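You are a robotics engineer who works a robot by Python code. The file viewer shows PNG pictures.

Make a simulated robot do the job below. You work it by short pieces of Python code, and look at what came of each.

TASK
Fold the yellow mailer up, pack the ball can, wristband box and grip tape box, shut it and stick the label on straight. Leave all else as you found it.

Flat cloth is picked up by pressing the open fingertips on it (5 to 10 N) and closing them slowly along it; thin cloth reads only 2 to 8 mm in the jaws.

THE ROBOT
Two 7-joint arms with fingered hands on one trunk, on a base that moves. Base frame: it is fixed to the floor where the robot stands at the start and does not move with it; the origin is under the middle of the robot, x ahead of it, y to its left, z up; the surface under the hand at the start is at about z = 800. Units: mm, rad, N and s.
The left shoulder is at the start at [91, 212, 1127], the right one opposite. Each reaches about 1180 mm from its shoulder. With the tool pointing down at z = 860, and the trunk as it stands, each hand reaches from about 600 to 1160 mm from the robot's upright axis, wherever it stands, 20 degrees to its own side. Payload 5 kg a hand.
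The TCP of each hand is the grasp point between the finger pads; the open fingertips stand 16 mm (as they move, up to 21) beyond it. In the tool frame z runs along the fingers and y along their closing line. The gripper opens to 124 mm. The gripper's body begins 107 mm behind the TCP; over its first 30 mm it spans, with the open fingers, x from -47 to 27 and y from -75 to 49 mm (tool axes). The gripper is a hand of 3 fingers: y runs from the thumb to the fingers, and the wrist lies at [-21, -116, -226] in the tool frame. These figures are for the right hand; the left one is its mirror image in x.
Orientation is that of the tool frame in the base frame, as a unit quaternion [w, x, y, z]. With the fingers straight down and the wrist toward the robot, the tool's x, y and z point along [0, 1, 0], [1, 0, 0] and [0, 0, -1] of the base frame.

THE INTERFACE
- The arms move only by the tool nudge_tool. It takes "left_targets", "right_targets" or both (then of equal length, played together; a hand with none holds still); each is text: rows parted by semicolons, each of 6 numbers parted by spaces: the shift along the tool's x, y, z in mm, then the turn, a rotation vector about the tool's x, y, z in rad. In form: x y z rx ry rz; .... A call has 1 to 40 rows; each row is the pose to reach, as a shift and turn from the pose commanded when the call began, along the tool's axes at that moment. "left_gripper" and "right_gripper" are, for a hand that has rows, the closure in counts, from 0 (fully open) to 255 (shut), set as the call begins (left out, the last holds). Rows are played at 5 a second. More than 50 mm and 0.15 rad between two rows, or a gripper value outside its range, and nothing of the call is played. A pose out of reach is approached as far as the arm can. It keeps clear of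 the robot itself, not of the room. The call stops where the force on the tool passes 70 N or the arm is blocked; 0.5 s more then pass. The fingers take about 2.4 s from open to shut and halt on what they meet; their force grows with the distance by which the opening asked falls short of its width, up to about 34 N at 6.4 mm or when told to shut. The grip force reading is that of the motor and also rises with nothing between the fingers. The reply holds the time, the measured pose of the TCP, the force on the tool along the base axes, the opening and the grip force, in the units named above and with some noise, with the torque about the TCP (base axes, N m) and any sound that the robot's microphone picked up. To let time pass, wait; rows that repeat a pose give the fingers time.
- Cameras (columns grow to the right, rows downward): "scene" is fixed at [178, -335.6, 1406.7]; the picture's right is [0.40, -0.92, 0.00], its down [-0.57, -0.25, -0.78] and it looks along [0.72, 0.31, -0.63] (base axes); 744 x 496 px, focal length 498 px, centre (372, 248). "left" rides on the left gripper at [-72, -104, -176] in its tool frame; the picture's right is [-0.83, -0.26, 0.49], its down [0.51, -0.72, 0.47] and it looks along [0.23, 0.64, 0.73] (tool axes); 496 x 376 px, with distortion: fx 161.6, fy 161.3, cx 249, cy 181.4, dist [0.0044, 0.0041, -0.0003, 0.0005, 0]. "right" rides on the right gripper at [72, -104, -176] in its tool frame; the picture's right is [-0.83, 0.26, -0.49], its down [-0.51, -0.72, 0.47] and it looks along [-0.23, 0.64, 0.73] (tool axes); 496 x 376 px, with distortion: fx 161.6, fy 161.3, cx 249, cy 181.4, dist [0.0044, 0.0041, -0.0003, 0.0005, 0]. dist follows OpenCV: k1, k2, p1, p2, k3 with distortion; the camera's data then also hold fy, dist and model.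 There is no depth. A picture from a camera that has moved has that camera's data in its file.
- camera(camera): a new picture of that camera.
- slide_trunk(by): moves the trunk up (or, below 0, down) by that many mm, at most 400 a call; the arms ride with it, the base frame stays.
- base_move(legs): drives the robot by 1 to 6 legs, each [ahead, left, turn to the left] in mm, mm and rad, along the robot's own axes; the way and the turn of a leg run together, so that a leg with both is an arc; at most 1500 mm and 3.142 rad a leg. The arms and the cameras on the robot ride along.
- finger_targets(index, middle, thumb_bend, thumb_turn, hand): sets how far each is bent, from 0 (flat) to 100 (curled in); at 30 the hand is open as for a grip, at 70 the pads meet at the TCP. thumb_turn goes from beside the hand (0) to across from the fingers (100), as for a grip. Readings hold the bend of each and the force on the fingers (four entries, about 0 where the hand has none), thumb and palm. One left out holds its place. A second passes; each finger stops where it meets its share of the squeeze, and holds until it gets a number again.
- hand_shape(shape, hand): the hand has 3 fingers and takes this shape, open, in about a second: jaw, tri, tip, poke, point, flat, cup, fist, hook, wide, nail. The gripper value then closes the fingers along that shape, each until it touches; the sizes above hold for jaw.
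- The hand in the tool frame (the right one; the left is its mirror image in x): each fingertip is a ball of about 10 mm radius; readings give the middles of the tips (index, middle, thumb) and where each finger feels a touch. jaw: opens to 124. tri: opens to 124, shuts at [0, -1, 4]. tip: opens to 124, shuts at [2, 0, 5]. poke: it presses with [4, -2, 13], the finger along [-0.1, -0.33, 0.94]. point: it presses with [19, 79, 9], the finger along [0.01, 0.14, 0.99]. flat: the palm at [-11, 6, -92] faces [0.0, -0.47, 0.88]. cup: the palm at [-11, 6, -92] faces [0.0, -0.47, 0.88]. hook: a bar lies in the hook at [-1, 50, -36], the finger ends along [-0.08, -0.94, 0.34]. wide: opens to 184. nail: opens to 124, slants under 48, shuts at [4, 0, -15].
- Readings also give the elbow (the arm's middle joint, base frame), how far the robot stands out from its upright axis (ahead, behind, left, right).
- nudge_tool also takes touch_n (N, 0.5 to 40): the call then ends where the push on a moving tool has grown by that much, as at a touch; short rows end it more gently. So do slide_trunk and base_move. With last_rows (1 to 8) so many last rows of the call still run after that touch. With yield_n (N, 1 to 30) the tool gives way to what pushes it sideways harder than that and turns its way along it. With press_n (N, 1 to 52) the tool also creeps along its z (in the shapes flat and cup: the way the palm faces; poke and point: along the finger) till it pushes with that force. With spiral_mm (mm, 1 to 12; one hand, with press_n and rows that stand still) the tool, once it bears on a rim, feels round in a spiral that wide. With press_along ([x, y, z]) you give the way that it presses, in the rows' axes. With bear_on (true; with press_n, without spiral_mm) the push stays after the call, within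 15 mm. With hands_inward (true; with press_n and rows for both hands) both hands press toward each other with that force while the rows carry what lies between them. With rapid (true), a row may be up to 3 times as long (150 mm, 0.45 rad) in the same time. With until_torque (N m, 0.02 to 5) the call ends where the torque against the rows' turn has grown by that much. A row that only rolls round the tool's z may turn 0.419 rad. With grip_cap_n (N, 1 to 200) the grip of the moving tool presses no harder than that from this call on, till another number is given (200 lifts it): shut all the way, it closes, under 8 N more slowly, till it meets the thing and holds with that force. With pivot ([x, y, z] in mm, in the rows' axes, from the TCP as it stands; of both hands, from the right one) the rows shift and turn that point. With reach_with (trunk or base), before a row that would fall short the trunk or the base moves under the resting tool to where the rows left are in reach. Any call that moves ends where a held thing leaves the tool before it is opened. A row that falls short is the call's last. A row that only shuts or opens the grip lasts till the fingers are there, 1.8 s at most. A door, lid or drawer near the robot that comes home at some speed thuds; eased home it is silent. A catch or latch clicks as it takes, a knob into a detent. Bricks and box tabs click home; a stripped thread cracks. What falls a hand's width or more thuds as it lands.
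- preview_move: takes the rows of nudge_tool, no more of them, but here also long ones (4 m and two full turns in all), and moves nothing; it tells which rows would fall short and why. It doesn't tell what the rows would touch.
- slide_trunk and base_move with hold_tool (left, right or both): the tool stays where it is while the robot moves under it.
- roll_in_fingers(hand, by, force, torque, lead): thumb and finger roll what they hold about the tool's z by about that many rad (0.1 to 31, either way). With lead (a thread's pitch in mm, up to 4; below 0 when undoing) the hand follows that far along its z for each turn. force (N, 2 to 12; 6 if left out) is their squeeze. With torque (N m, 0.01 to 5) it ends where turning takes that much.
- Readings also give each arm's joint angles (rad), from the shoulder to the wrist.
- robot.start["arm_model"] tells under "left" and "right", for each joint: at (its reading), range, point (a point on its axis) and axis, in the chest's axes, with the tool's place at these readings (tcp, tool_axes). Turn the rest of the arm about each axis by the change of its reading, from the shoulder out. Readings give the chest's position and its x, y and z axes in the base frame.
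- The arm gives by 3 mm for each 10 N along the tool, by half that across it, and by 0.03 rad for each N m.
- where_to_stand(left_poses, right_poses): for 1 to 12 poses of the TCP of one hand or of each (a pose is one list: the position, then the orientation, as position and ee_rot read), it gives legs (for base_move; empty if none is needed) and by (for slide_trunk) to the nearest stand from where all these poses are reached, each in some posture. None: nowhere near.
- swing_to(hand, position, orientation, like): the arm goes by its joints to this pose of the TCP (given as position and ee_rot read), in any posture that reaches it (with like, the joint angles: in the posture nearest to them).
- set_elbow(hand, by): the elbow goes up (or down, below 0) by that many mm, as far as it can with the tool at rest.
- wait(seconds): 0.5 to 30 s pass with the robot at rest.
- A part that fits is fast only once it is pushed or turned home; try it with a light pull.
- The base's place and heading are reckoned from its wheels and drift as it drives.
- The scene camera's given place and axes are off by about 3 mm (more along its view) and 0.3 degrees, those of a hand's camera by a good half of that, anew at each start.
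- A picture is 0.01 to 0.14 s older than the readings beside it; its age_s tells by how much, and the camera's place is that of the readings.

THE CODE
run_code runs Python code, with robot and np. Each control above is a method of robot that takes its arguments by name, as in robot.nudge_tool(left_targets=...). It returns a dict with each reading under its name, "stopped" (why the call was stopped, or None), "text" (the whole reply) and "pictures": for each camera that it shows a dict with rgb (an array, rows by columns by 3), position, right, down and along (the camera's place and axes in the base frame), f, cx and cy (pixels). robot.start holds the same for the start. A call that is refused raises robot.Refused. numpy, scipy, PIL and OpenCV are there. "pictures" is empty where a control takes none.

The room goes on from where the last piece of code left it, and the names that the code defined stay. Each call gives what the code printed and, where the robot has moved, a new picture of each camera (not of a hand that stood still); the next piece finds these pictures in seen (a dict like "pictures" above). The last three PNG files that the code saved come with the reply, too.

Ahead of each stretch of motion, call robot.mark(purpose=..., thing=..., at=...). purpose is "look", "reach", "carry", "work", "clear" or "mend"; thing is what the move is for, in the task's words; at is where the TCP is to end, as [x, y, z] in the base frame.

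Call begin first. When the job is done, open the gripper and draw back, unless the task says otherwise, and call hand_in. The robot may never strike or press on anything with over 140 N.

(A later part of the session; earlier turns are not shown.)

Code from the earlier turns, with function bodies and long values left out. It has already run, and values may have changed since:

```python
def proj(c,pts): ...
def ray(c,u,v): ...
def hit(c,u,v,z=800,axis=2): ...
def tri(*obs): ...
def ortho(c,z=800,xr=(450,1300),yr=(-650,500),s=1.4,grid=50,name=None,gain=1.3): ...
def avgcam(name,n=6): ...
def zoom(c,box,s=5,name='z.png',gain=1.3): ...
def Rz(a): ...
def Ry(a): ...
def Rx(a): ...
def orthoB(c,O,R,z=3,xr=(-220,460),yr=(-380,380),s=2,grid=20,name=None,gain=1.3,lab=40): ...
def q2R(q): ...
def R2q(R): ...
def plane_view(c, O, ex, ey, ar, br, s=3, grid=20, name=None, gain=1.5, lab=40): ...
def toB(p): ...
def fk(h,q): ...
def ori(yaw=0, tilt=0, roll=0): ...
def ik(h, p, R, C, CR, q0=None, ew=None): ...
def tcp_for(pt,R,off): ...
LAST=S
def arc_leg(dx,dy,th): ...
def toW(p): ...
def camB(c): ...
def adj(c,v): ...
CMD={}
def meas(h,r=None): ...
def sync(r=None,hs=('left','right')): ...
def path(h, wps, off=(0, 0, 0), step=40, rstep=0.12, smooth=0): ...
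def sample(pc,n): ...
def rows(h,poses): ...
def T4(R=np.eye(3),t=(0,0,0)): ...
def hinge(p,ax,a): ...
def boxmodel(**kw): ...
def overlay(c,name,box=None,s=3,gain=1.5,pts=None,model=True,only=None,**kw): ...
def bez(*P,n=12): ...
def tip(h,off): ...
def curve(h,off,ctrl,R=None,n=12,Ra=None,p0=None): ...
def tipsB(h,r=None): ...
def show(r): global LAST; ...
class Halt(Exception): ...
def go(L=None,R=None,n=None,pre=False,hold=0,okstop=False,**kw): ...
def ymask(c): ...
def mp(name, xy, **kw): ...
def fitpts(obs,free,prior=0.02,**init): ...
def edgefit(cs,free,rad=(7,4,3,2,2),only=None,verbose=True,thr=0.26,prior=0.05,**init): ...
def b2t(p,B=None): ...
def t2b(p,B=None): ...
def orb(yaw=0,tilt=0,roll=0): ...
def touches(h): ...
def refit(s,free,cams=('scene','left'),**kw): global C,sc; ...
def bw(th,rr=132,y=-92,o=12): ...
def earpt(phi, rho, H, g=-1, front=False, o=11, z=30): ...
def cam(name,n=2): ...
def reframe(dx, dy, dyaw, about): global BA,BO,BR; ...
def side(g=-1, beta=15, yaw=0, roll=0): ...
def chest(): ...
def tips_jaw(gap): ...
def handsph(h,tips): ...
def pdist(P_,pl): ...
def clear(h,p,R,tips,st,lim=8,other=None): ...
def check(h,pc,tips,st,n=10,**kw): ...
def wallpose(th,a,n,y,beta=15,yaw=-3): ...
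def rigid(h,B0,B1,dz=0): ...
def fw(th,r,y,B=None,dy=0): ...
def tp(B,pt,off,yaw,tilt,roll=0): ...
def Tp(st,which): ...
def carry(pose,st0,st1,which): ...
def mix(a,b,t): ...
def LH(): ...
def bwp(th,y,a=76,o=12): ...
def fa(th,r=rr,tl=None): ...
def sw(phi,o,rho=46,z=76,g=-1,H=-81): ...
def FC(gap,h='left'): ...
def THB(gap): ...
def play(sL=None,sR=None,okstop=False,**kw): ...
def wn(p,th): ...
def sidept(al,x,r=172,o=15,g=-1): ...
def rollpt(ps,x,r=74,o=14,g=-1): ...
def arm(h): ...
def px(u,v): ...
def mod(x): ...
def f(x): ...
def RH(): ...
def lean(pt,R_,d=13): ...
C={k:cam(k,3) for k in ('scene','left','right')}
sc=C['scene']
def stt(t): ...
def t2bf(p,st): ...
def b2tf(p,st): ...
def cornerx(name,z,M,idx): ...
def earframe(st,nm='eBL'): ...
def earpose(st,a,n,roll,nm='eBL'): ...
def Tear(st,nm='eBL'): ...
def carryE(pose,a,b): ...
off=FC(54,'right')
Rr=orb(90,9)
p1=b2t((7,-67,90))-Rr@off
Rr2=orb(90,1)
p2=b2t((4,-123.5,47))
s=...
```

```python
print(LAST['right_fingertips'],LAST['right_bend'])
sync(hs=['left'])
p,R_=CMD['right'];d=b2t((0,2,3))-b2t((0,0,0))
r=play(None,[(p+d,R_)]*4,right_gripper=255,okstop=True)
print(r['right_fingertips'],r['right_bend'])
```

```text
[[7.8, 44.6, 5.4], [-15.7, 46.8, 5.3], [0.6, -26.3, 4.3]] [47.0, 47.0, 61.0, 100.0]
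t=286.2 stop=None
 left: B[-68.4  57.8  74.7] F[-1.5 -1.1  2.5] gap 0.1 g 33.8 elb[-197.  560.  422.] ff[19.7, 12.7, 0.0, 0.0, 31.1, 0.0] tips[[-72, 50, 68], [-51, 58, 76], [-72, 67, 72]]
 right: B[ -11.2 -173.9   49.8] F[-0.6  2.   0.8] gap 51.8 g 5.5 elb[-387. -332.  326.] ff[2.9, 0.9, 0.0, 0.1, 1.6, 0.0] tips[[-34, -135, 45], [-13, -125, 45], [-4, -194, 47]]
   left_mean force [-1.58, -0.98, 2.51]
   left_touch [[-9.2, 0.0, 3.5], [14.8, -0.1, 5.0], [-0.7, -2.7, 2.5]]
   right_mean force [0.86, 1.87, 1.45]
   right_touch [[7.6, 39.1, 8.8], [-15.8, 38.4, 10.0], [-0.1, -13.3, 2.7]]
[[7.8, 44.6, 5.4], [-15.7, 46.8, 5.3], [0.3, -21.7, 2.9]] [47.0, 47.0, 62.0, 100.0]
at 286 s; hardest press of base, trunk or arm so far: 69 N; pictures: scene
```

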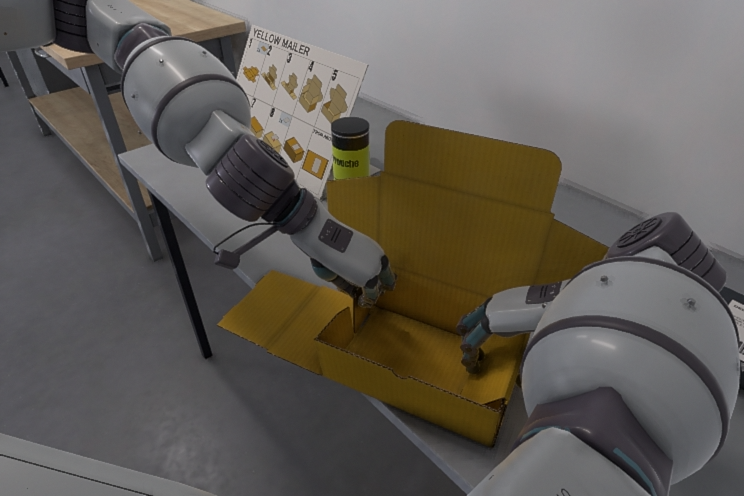

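```python
p,R_=CMD['right']
r=play(None,[(p,R_)]*6,right_gripper=255,grip_cap_n=200,okstop=True)
print(r['right_fingertips'],r['right_bend'])
s=refit(s,['x','y','z','yaw','pitch','roll','front','back','lid','sR','iR'],cams=('scene','left','right'),iR=145)
print([t2bf(t,s).round(1) for t in tipsB('right')])
overlay(sc,'a.png',(300,200,600,460),3.6,model=False)
overlay(C['left'],'b.png',(170,40,400,240),4.5,model=False,gain=2)
```

```text
t=287.7 stop=None
 left: B[-68.4  57.8  74.7] F[-0.9 -1.7  1.6] gap 0.1 g 34.0 elb[-197.  560.  422.] ff[19.7, 12.6, 0.1, 0.0, 31.1, 0.1] tips[[-72, 50, 68], [-51, 58, 76], [-72, 67, 72]]
 right: B[ -11.1 -174.1   49.6] F[0.9 2.4 0.5] gap 51.8 g 4.9 elb[-387. -332.  326.] ff[2.8, 1.2, 0.0, 0.0, 1.7, 0.0] tips[[-34, -135, 45], [-13, -125, 45], [-4, -194, 46]]
   left_mean force [-1.62, -1.25, 2.28]
   left_touch [[-8.8, 0.2, 4.1], [14.7, -0.2, 5.0], [-1.6, -3.6, 3.3]]
   right_mean force [0.96, 1.82, 1.19]
   right_touch [[7.6, 39.0, 8.6], [-15.4, 38.6, 9.9], [-0.1, -12.8, 2.8]]
[[7.8, 44.6, 5.4], [-15.7, 46.8, 5.3], [0.3, -21.7, 2.9]] [47.0, 47.0, 62.0, 100.0]
{'x': -52.5, 'y': -68.6, 'z': 1.7, 'yaw': 20.6, 'pitch': -2.5, 'roll': -0.6, 'front': 84.0, 'back': 84.1, 'lid': 3.1, 'sR': 87.8, 'iR': 148.3} n [157, 99, 101] med 0.51
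[array([ -4.2, -69. ,  42.5]), array([ 19.2, -66.9,  41.7]), array([   3.1, -135.4,   43.2])]
at 288 s; hardest press of base, trunk or arm so far: 69 N; pictures: scene, a.png, b.png
```

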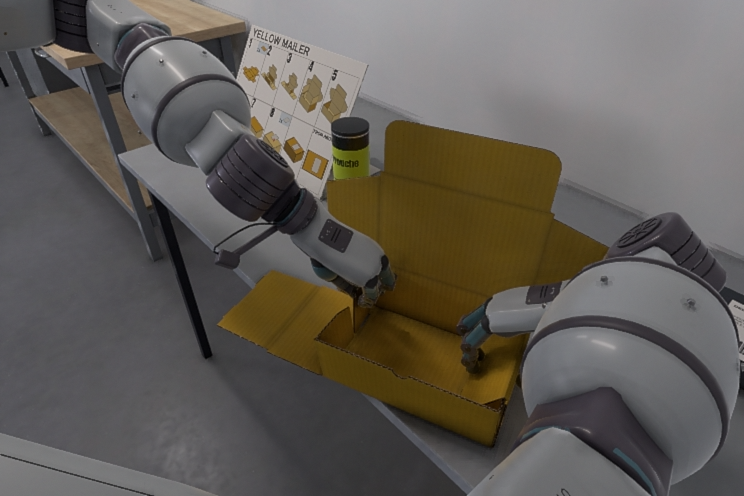

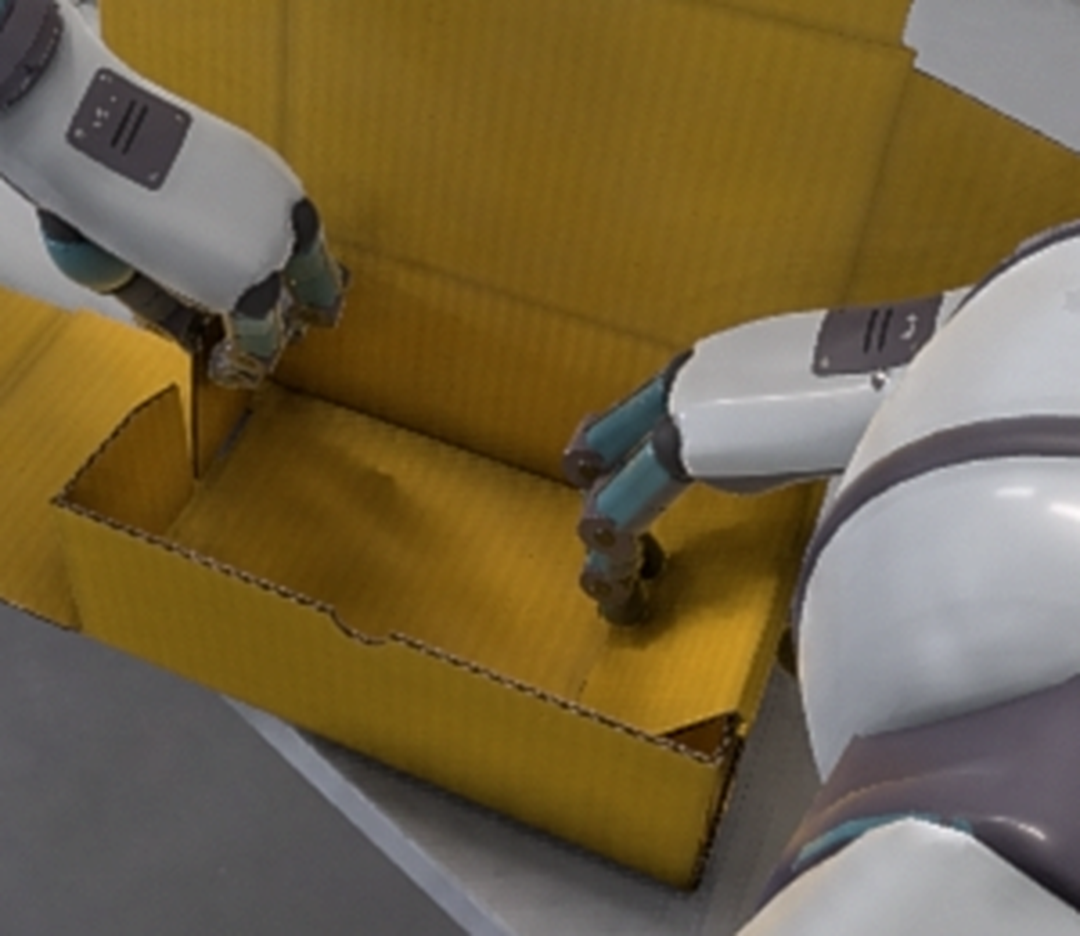

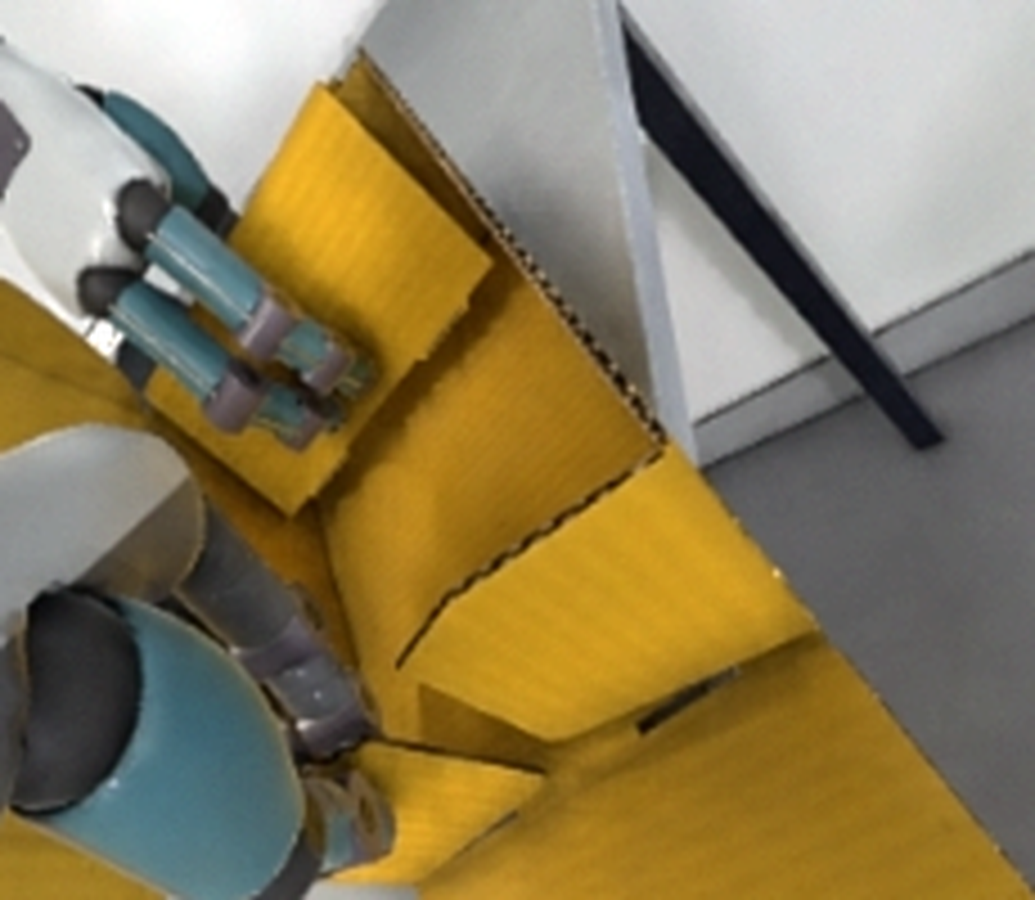

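```python
r=robot.finger_targets(index=60,middle=60,hand='right');show(r)
print(r['right_fingertips'],r['right_bend'])
s=refit(s,['x','y','z','yaw','pitch','roll','front','back','lid','sR','iR'],cams=('scene','left','right'),iR=158)
print([t2bf(t,s).round(1) for t in tipsB('right')])
overlay(sc,'a.png',(300,200,600,460),3.6,model=False)
overlay(C['left'],'b.png',(170,40,400,240),4.5,model=False,gain=2)
```

```text
t=288.6 stop=None
 left: B[-67.9  57.8  74.7] F[ 0.3 -2.3  2.3] gap 0.1 g 34.2 elb[-195.  559.  423.] ff[19.0, 15.3, 0.0, 0.0, 32.0, 0.1] tips[[-73, 49, 67], [-50, 58, 76], [-72, 68, 72]]
 right: B[ -10.3 -173.8   51.8] F[-0.3  3.2  2.6] gap 48.8 g 7.3 elb[-387. -332.  326.] ff[4.9, 4.5, 0.1, 0.0, 5.0, 0.0] tips[[-32, -140, 46], [-9, -131, 46], [-3, -196, 48]]
   left_mean force [-0.94, -2.1, 2.37]
   left_touch [[-9.8, -1.0, 3.9], [15.6, 1.2, 4.8], [-1.2, -2.8, 2.5]]
   right_mean force [0.91, 3.65, 2.02]
   right_touch [[8.1, 33.0, 10.3], [-15.4, 32.9, 10.3], [0.0, -16.1, 3.4]]
[[8.5, 39.2, 6.0], [-15.8, 39.6, 6.1], [0.9, -23.6, 3.2]] [51.0, 50.0, 61.0, 100.0]
{'x': -51.5, 'y': -70.7, 'z': 1.9, 'yaw': 20.8, 'pitch': -2.4, 'roll': -0.6, 'front': 84.5, 'back': 84.1, 'lid': 3.3, 'sR': 88.1, 'iR': 161.1} n [158, 102, 100] med 0.49
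[array([ -4.5, -72.1,  43.9]), array([ 19.8, -71.9,  42.9]), array([   2.8, -135. ,   44.9])]
at 289 s; hardest press of base, trunk or arm so far: 69 N; pictures: scene, a.png, b.png
```

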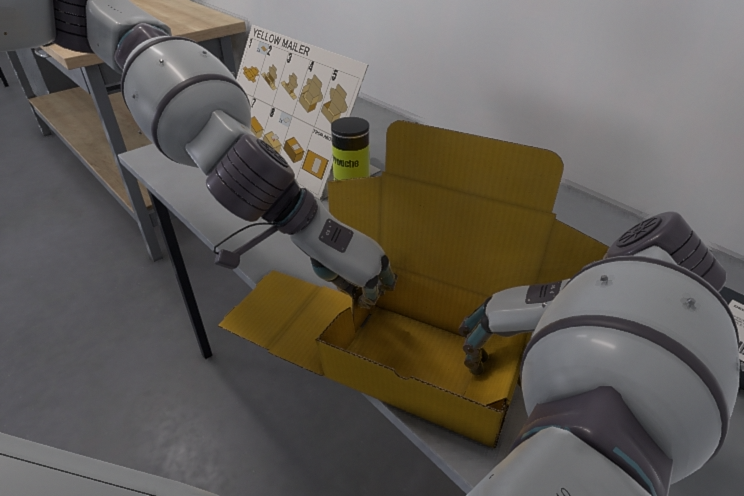

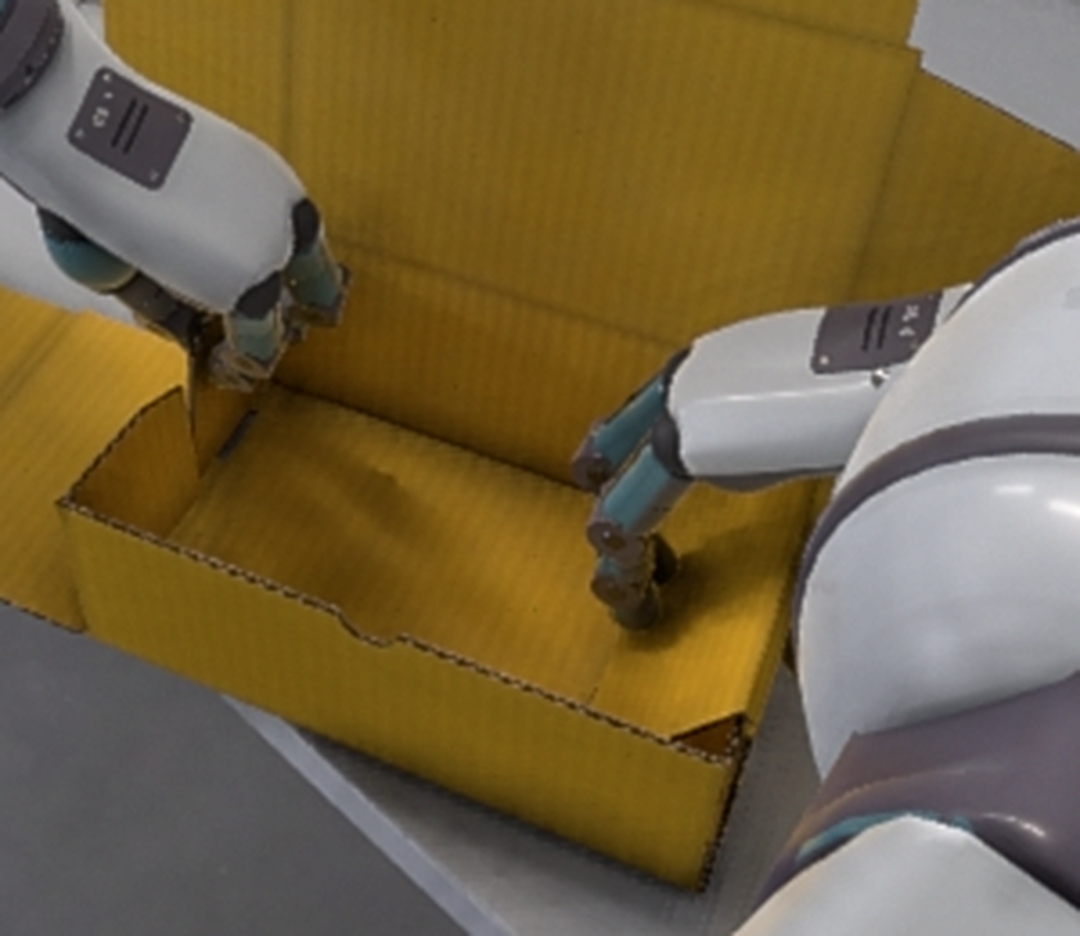

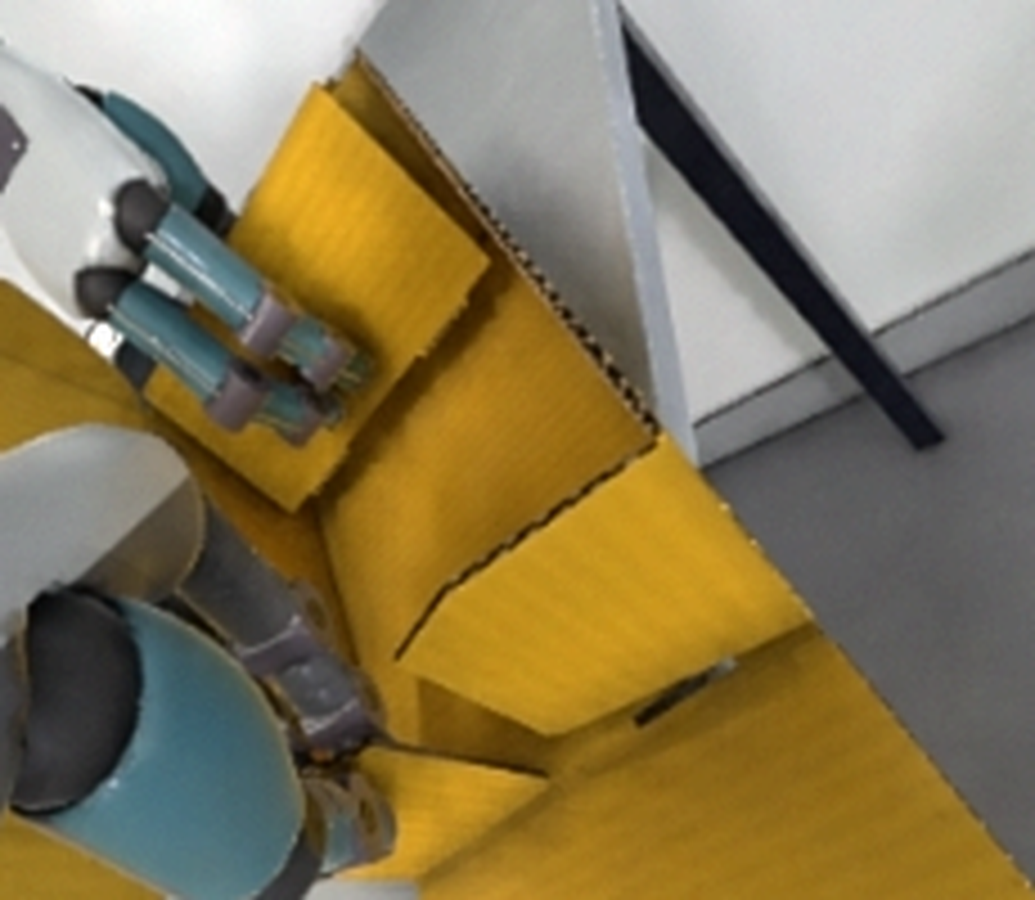

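```python
C={k:cam(k,5) for k in ('scene','left','right')};sc=C['scene']
zoom(sc,(470,375,530,435),16,'a.png',1.7)
zoom(C['right'],(170,130,280,250),9,'c.png',2.0)
zoom(C['left'],(195,42,275,135),11,'b.png',2.0)
```

```text
at 289 s; hardest press of base, trunk or arm so far: 69 N; pictures: a.png, c.png, b.png
```

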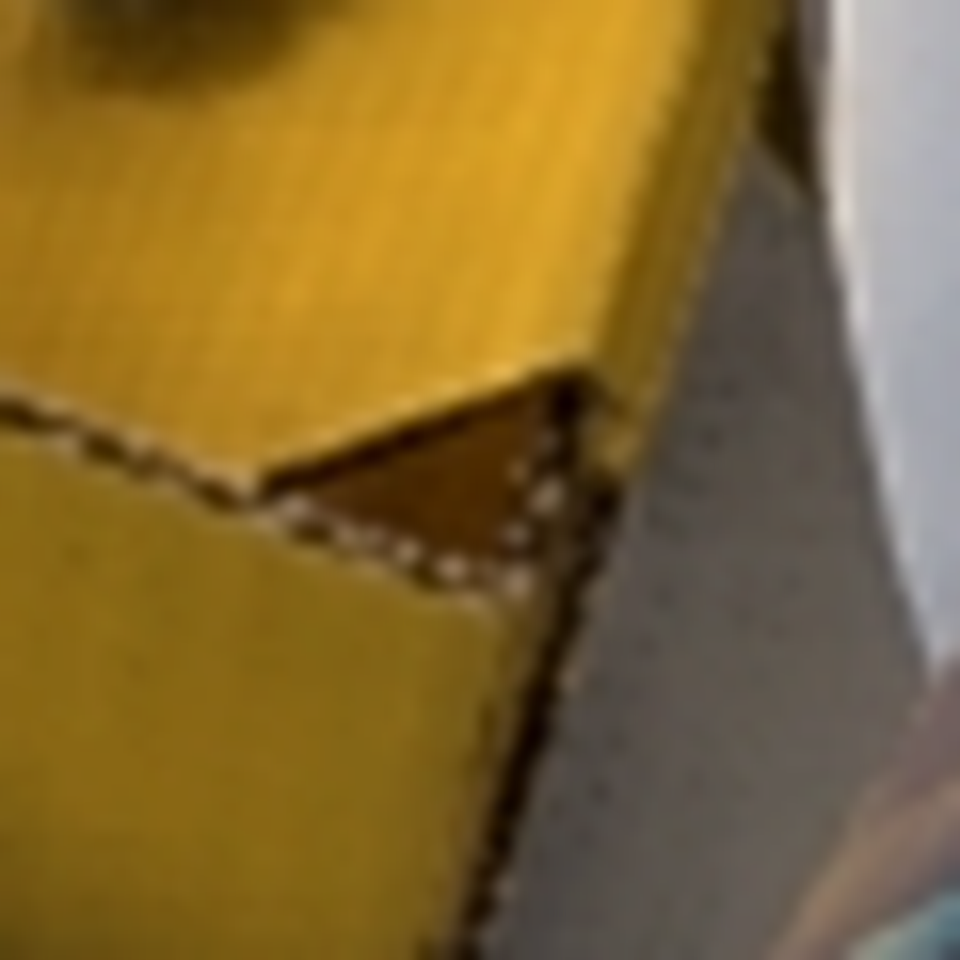

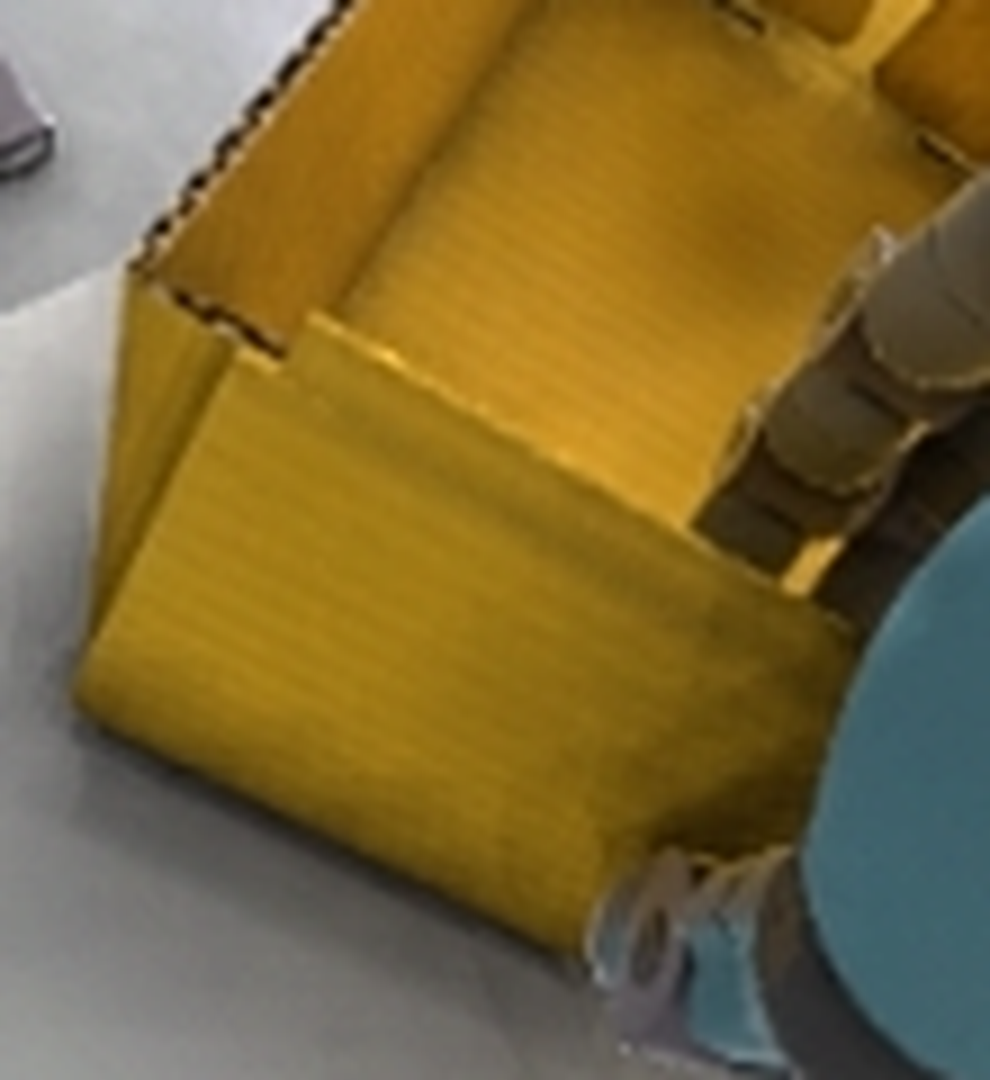

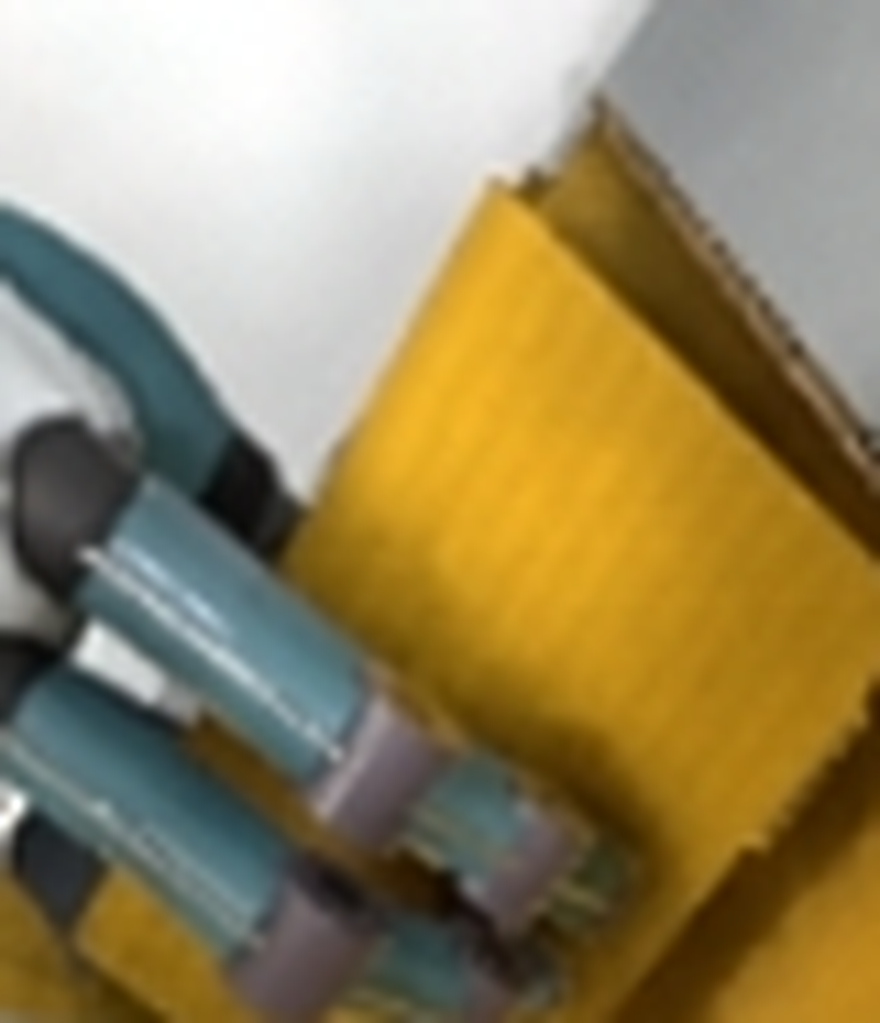

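```python
sf=edgefit([C[k] for k in C],['x','y','yaw','front','back','lid'],prior=0.12,**{**s,'z':0,'pitch':0,'roll':0,'iR':143,'back':88,'lid':0})
BX=dict(x=sf['x'],y=sf['y'],yaw=sf['yaw'])
print([t2b(t).round(1) for t in tipsB('right')])
tR=np.array([[15.5,115,-26],[-15.7,49.5,5.3],[0.6,-22,3]])
def Rpose(tx,tz,yaw,tilt,ty=-138.5,t=tR):
    R_=orb(yaw,tilt);return b2t((tx,ty,tz))-R_@t[2],R_
for a in [(-45,84,115,0),(-45,70,115,-4),(-35,66,115,-4),(-32,60,115,-4)]:
    p,R_=Rpose(*a);nm,P_,rr=handsph('right',tR);Q=np.array([t2b(p+R_@q) for q in P_])
    print(a,[t2b(p+R_@t).round() for t in tR]);print('   ',[(n,q.round().astype(int).tolist()) for n,q in zip(nm,Q) if n in('idx','idxK','midK')])
    for fr in (80,89): print('   ',fr,clear('right',p,R_,tR,{**sf,'front':fr,'iR':128,'sR':89},lim=8,other=LH()))
sv=dict(CMD)
pc=path('right',[Rpose(-45,84,115,0),Rpose(-35,62,115,-4)]);go(R=pc,pre=True)
```

```text
{'x': -53.3, 'y': -70.2, 'yaw': 21.5, 'front': 83.9, 'back': 84.9, 'lid': 4.4} n [155, 81, 90] med 0.55
[array([ -5.7, -72.7,  46.3]), array([ 18.6, -72.8,  46.3]), array([   0.8, -135.7,   48.3])]
(-45, 84, 115, 0) [array([-116.,  -21.,  113.]), array([-60., -67.,  82.]), array([ -45., -138.,   84.])]
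    [('idx', [-98, -62, 164]), ('idxK', [-107, -41, 155]), ('idx', [-113, -29, 136]), ('midK', [-71, -43, 126])]
    80 ['eFR:thT -4', 'sR:thT -1', 'iR:midT 2']
    89 ['front:mid 1', 'eFR:thT -3', 'sR:thT -1', 'iR:midT 2']
(-45, 70, 115, -4) [array([-117.,  -19.,   89.]), array([-60., -67.,  63.]), array([ -45., -138.,   70.])]
    [('idx', [-100, -57, 144]), ('idxK', [-109, -36, 132]), ('idx', [-114, -26, 113]), ('midK', [-72, -41, 105])]
    80 ['front:idx 6', 'eFR:thT -4', 'sR:thT -1', 'iR:midT -10']
    89 ['front:midK -6', 'eFR:thT -3', 'sR:thT -1', 'iR:midT -10']
(-35, 66, 115, -4) [array([-107.,  -19.,   85.]), array([-50., -67.,  59.]), array([ -35., -138.,   66.])]
    [('idx', [-90, -57, 140]), ('idxK', [-99, -36, 128]), ('idx', [-104, -26, 109]), ('midK', [-62, -41, 101])]
    80 ['front:idx -4', 'eFR:thT -5', 'sR:thT -1', 'iR:midT -7']
    89 ['front:midK 3', 'eFR:thT -4', 'sR:thT -1', 'iR:midT -7']
(-32, 60, 115, -4) [array([-104.,  -19.,   79.]), array([-47., -67.,  53.]), array([ -32., -138.,   60.])]
    [('idx', [-87, -57, 134]), ('idxK', [-96, -36, 122]), ('idx', [-101, -26, 103]), ('midK', [-59, -41, 95])]
    80 ['front:idx -10', 'eFR:thT -5', 'sR:thT -1', 'iR:midT -2']
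    89 ['front:idx 4', 'eFR:thT -4', 'sR:thT -1', 'iR:midT -2']
5 every row is in reach
at 289 s; hardest press of base, trunk or arm so far: 69 N; pictures: scene
```

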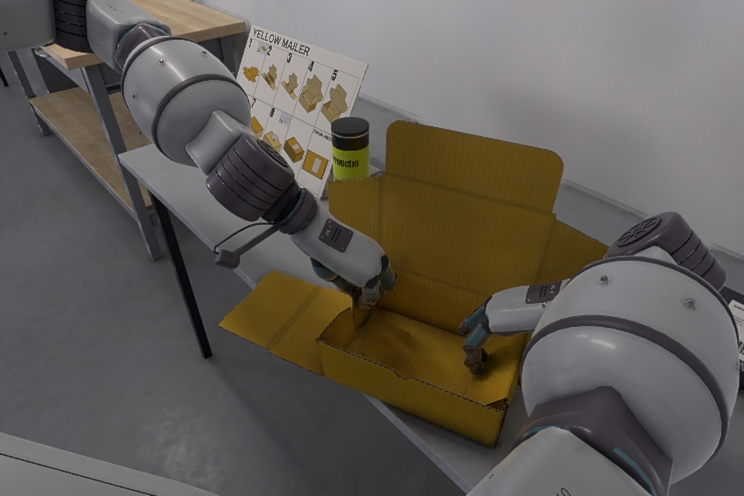

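```python
sync(hs=['left'])
a={**sf,'back':91,'eBL':88};b={**a,'back':87.5}
sL=[carryE(CMD['left'],a,mix(a,b,t)) for t in (0.5,1,1,1)]
robot.mark(purpose='mend',thing='back wall of the mailer',at=toW(sL[-1][0]).tolist())
r=play(sL,None,okstop=True)
print(r['right_fingertips'],r['right_bend'],r['left_ft_torque'])
s=refit(s,['x','y','z','yaw','pitch','roll','front','back','lid'],cams=('scene','left','right'),iR=145,back=86,lid=-1)
overlay(sc,'a.png',(300,200,600,460),3.6,model=False)
overlay(C['left'],'b.png',(170,40,400,240),4.5,model=False,gain=2)
```

```text
t=289.9 stop=None
 left: B[-62.8  59.9  74.8] F[ 0.4 -1.9  0.6] gap 0.1 g 33.8 elb[-196.  566.  425.] ff[19.0, 14.5, 0.0, 0.1, 31.1, 0.1] tips[[-66, 52, 68], [-46, 59, 75], [-68, 68, 72]]
 right: B[ -10.3 -173.8   51.7] F[-1.3  3.7  2.1] gap 48.6 g 7.1 elb[-387. -332.  326.] ff[4.9, 4.5, 0.0, 0.1, 5.1, 0.0] tips[[-32, -140, 46], [-9, -131, 46], [-3, -196, 48]]
   left_mean force [-0.72, -2.33, 1.27]
   left_touch [[-7.3, 0.5, 4.8], [13.9, 1.1, 4.9], [-1.0, -3.0, 3.2]]
   right_mean force [0.68, 3.61, 2.52]
   right_touch [[7.1, 33.1, 10.2], [-15.9, 32.6, 9.9], [-0.6, -15.6, 4.3]]
[[8.5, 39.2, 6.0], [-15.8, 39.6, 6.1], [0.9, -23.6, 3.2]] [51.0, 50.0, 61.0, 100.0] [0.0, 0.05, -0.12]
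{'x': -52.6, 'y': -70.5, 'z': 1.1, 'yaw': 20.9, 'pitch': -1.3, 'roll': -0.4, 'front': 83.9, 'back': 83.1, 'lid': 0.2} n [163, 89, 110] med 0.47
at 290 s; hardest press of base, trunk or arm so far: 69 N; pictures: scene, left, a.png, b.png
```

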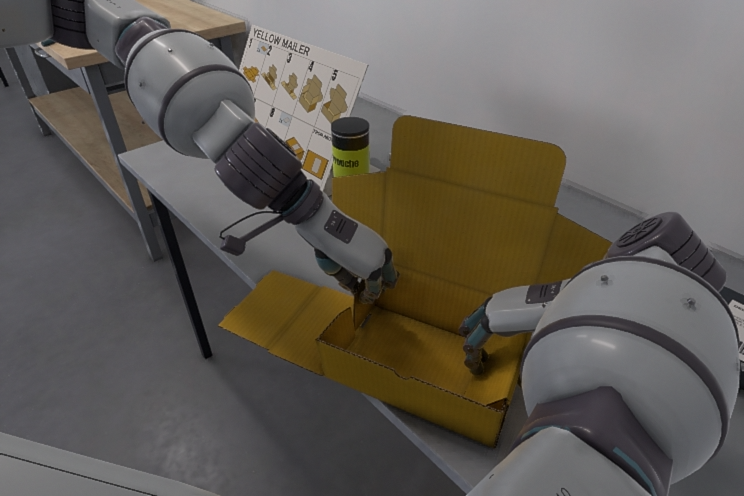

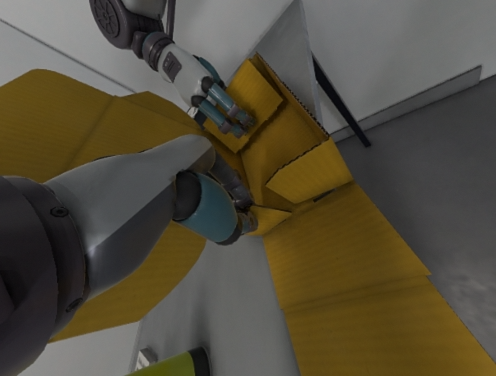

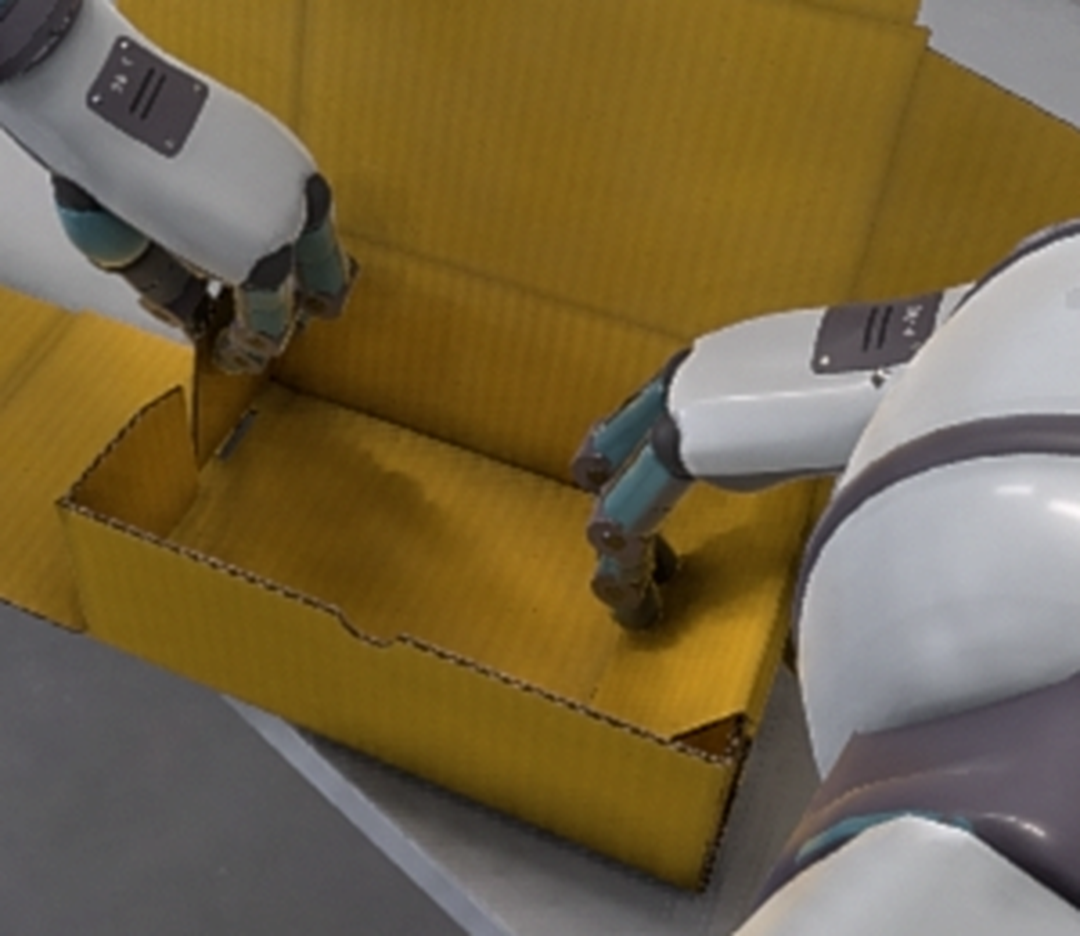

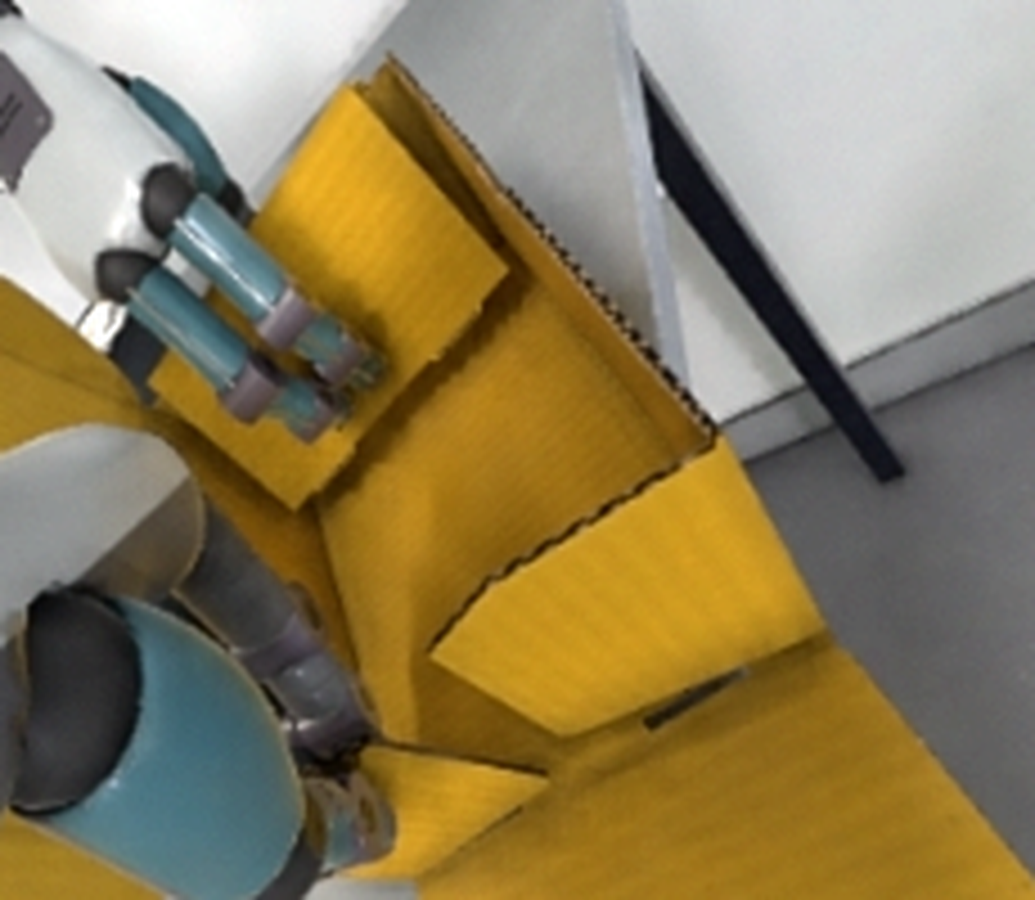

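```python
robot.mark(purpose='mend',thing='front wall of the mailer',at=toW(Rpose(-35,62,115,-4)[0]).tolist())
r=robot.finger_targets(index=2,middle=45,hand='right');show(r)
print(r['right_fingertips'],r['right_bend'])
sync()
s=refit(s,['x','y','z','yaw','pitch','roll','front','back','lid','iR'],cams=('scene','left','right'),iR=140,back=86,lid=-1)
sf=edgefit([C[k] for k in C],['x','y','yaw','front','back','lid'],prior=0.12,**{**s,'z':0,'pitch':0,'roll':0})
BX=dict(x=sf['x'],y=sf['y'],yaw=sf['yaw'])
print([t2b(t).round(1) for t in tipsB('right')])
overlay(C['left'],'b.png',(170,40,400,240),4.5,model=False,gain=2)
```

```text
t=291.2 stop=None
 left: B[-63.9  60.7  76.4] F[ 1.  -0.6  2. ] gap 0.1 g 34.4 elb[-200.  566.  425.] ff[18.9, 15.9, 0.1, 0.0, 33.8, 0.0] tips[[-68, 52, 69], [-52, 59, 76], [-69, 70, 74]]
 right: B[ -11.  -174.4   49.9] F[-0.3  1.1  0.1] gap 113.1 g 0.9 elb[-387. -332.  326.] ff[0.0, 1.8, 0.1, 0.0, 0.2, 0.0] tips[[-60, -83, 65], [-12, -125, 44], [-4, -197, 46]]
   left_mean force [-0.58, -2.0, 1.49]
   left_touch [[-9.4, -1.6, 4.7], [11.0, 0.1, 3.5], [-2.4, -3.2, 3.1]]
   right_mean force [0.15, 1.76, 1.1]
   right_touch [None, [-15.8, 39.5, 10.3], None]
[[13.7, 102.5, -13.8], [-16.1, 46.2, 5.9], [0.9, -23.6, 3.2]] [12.0, 46.0, 49.0, 100.0]
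{'x': -52.2, 'y': -68.7, 'z': 1.2, 'yaw': 21.7, 'pitch': -0.6, 'roll': -0.3, 'front': 83.7, 'back': 83.0, 'lid': 2.2, 'iR': 146.7} n [177, 103, 111] med 0.5
{'x': -52.4, 'y': -68.1, 'yaw': 21.8, 'front': 83.1, 'back': 83.1, 'lid': 2.9} n [103, 96, 177] med 0.52
[array([-12.5, -11.4,  64.7]), array([ 16.1, -68.1,  44.5]), array([  -2.4, -137.6,   46.5])]
at 291 s; hardest press of base, trunk or arm so far: 69 N; pictures: scene, right, b.png
```

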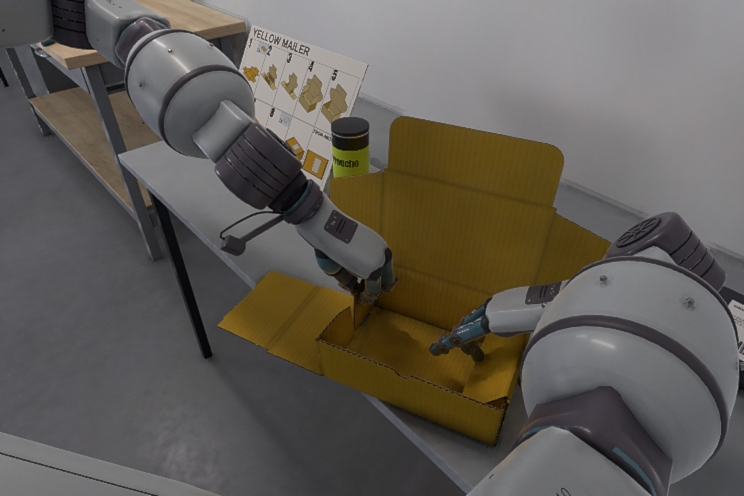

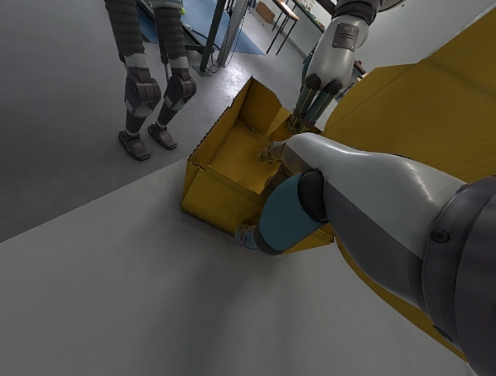

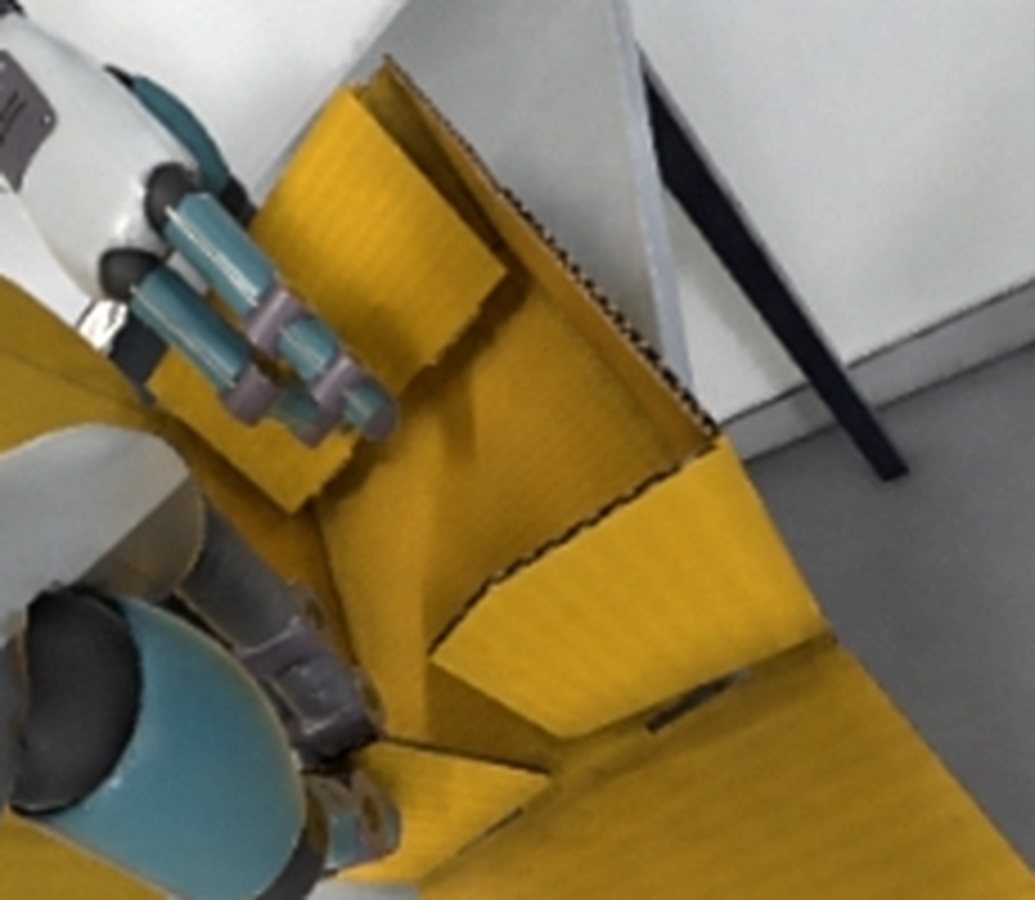

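```python
tR=np.array([[15.5,115,-26],[-16,47.5,5.9],[0.9,-23.6,3.2]])
w=[Rpose(-8,72,94,3,t=tR),Rpose(-22,84,104,4,t=tR),Rpose(-46,84,115,4,t=tR),Rpose(-46,68,115,-3,t=tR)]
pcR=path('right',w,off=tR[2],step=12,rstep=0.07)
a={**sf,'back':87,'eBL':88};b={**a,'back':89}
pcL=path('left',[carryE(CMD['left'],a,b)])
check('right',pcR,tR,{**sf,'front':80,'iR':100,'sR':86,'eFR':100},n=14,lim=3,other=LH())
r=go(L=pcL,R=pcR,okstop=True)
print(r['right_fingertips'],r['right_bend'])
s=refit(s,['x','y','z','yaw','pitch','roll','front','back','lid','iR'],cams=('scene','left','right'),iR=132,back=86,lid=0)
print([t2bf(t,s).round(1) for t in tipsB('right')])
overlay(sc,'a.png',(300,200,600,460),3.6,model=False)
overlay(C['left'],'b.png',(170,30,400,230),4.5,model=False,gain=2)
```

```text
0 [  -3. -109.   57.] ['sR:thT -10', 'iR:midK -15']
  1 [  -5. -104.   64.] ['sR:thT -8', 'iR:midK -10']
  2 [ -7. -99.  71.] ['eFR:thT 1', 'sR:th -10', 'iR:mid -7']
  3 [ -9. -94.  78.] ['eFR:thT -2', 'sR:th -15', 'iR:mid -11']
  4 [-13. -92.  83.] ['eFR:thT -5', 'sR:th -13', 'iR:th -12']
  5 [-20. -92.  87.] ['eFR:thT -9', 'sR:th -9', 'iR:th -11']
  6 [-26. -92.  91.] ['eFR:thT -9', 'sR:th -5', 'iR:th -8']
  7 [-33. -93.  94.] ['eFR:thT -10', 'sR:th -3', 'iR:th -6']
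  8 [-42. -94.  94.] ['eFR:thT -11', 'sR:th -3', 'iR:th -6']
  9 [-51. -94.  94.] ['eFR:thT -11', 'sR:th -3', 'iR:th -6']
  10 [-59. -95.  94.] ['eFR:thT -10', 'sR:th -3', 'iR:th -6']
  11 [-64. -95.  90.] ['eFR:thT -9', 'sR:th -6', 'iR:th -9']
  12 [-64. -95.  81.] ['eFR:thT -9', 'sR:th -12', 'iR:th -13']
  13 [-64. -95.  72.] ['front:midK 0', 'eFR:thT -9', 'sR:th -14', 'iR:th -10']
t=294.6 stop=None
 left: B[-65.6  60.   74.6] F[ 0.5 -0.4  1.1] gap 0.1 g 34.0 elb[-199.  560.  422.] ff[20.1, 13.7, 0.1, 0.1, 33.2, 0.0] tips[[-68, 52, 67], [-52, 60, 75], [-71, 69, 71]]
 right: B[ -78.2 -178.8   71.6] F[-1.1  2.   4.1] gap 127.2 g 2.1 elb[-408. -360.  339.] ff[3.4, 1.1, 0.0, 0.0, 0.0, 0.0] tips[[-175, -112, 91], [-101, -137, 63], [-61, -196, 70]]
   left_touch [[-8.9, 0.5, 3.7], [11.1, -2.2, 2.8], [-0.4, -2.3, 2.5]]
   right_touch [[11.6, 97.4, -30.7], [-9.8, 43.8, 17.9], None]
[[17.0, 114.9, -24.9], [-15.2, 45.3, 6.0], [0.9, -23.6, 3.2]] [2.0, 47.0, 51.0, 100.0]
{'x': -52.1, 'y': -64.3, 'z': -2.7, 'yaw': 23.4, 'pitch': -0.8, 'roll': 0.6, 'front': 81.7, 'back': 81.2, 'lid': 7.5, 'iR': 130.9} n [18, 65, 16] med 0.53
[array([-130. ,    5.8,   95.4]), array([-72.6, -46.7,  67.6]), array([ -59.8, -116.1,   74.3])]
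at 295 s; hardest press of base, trunk or arm so far: 69 N; pictures: scene, right, a.png, b.png
```

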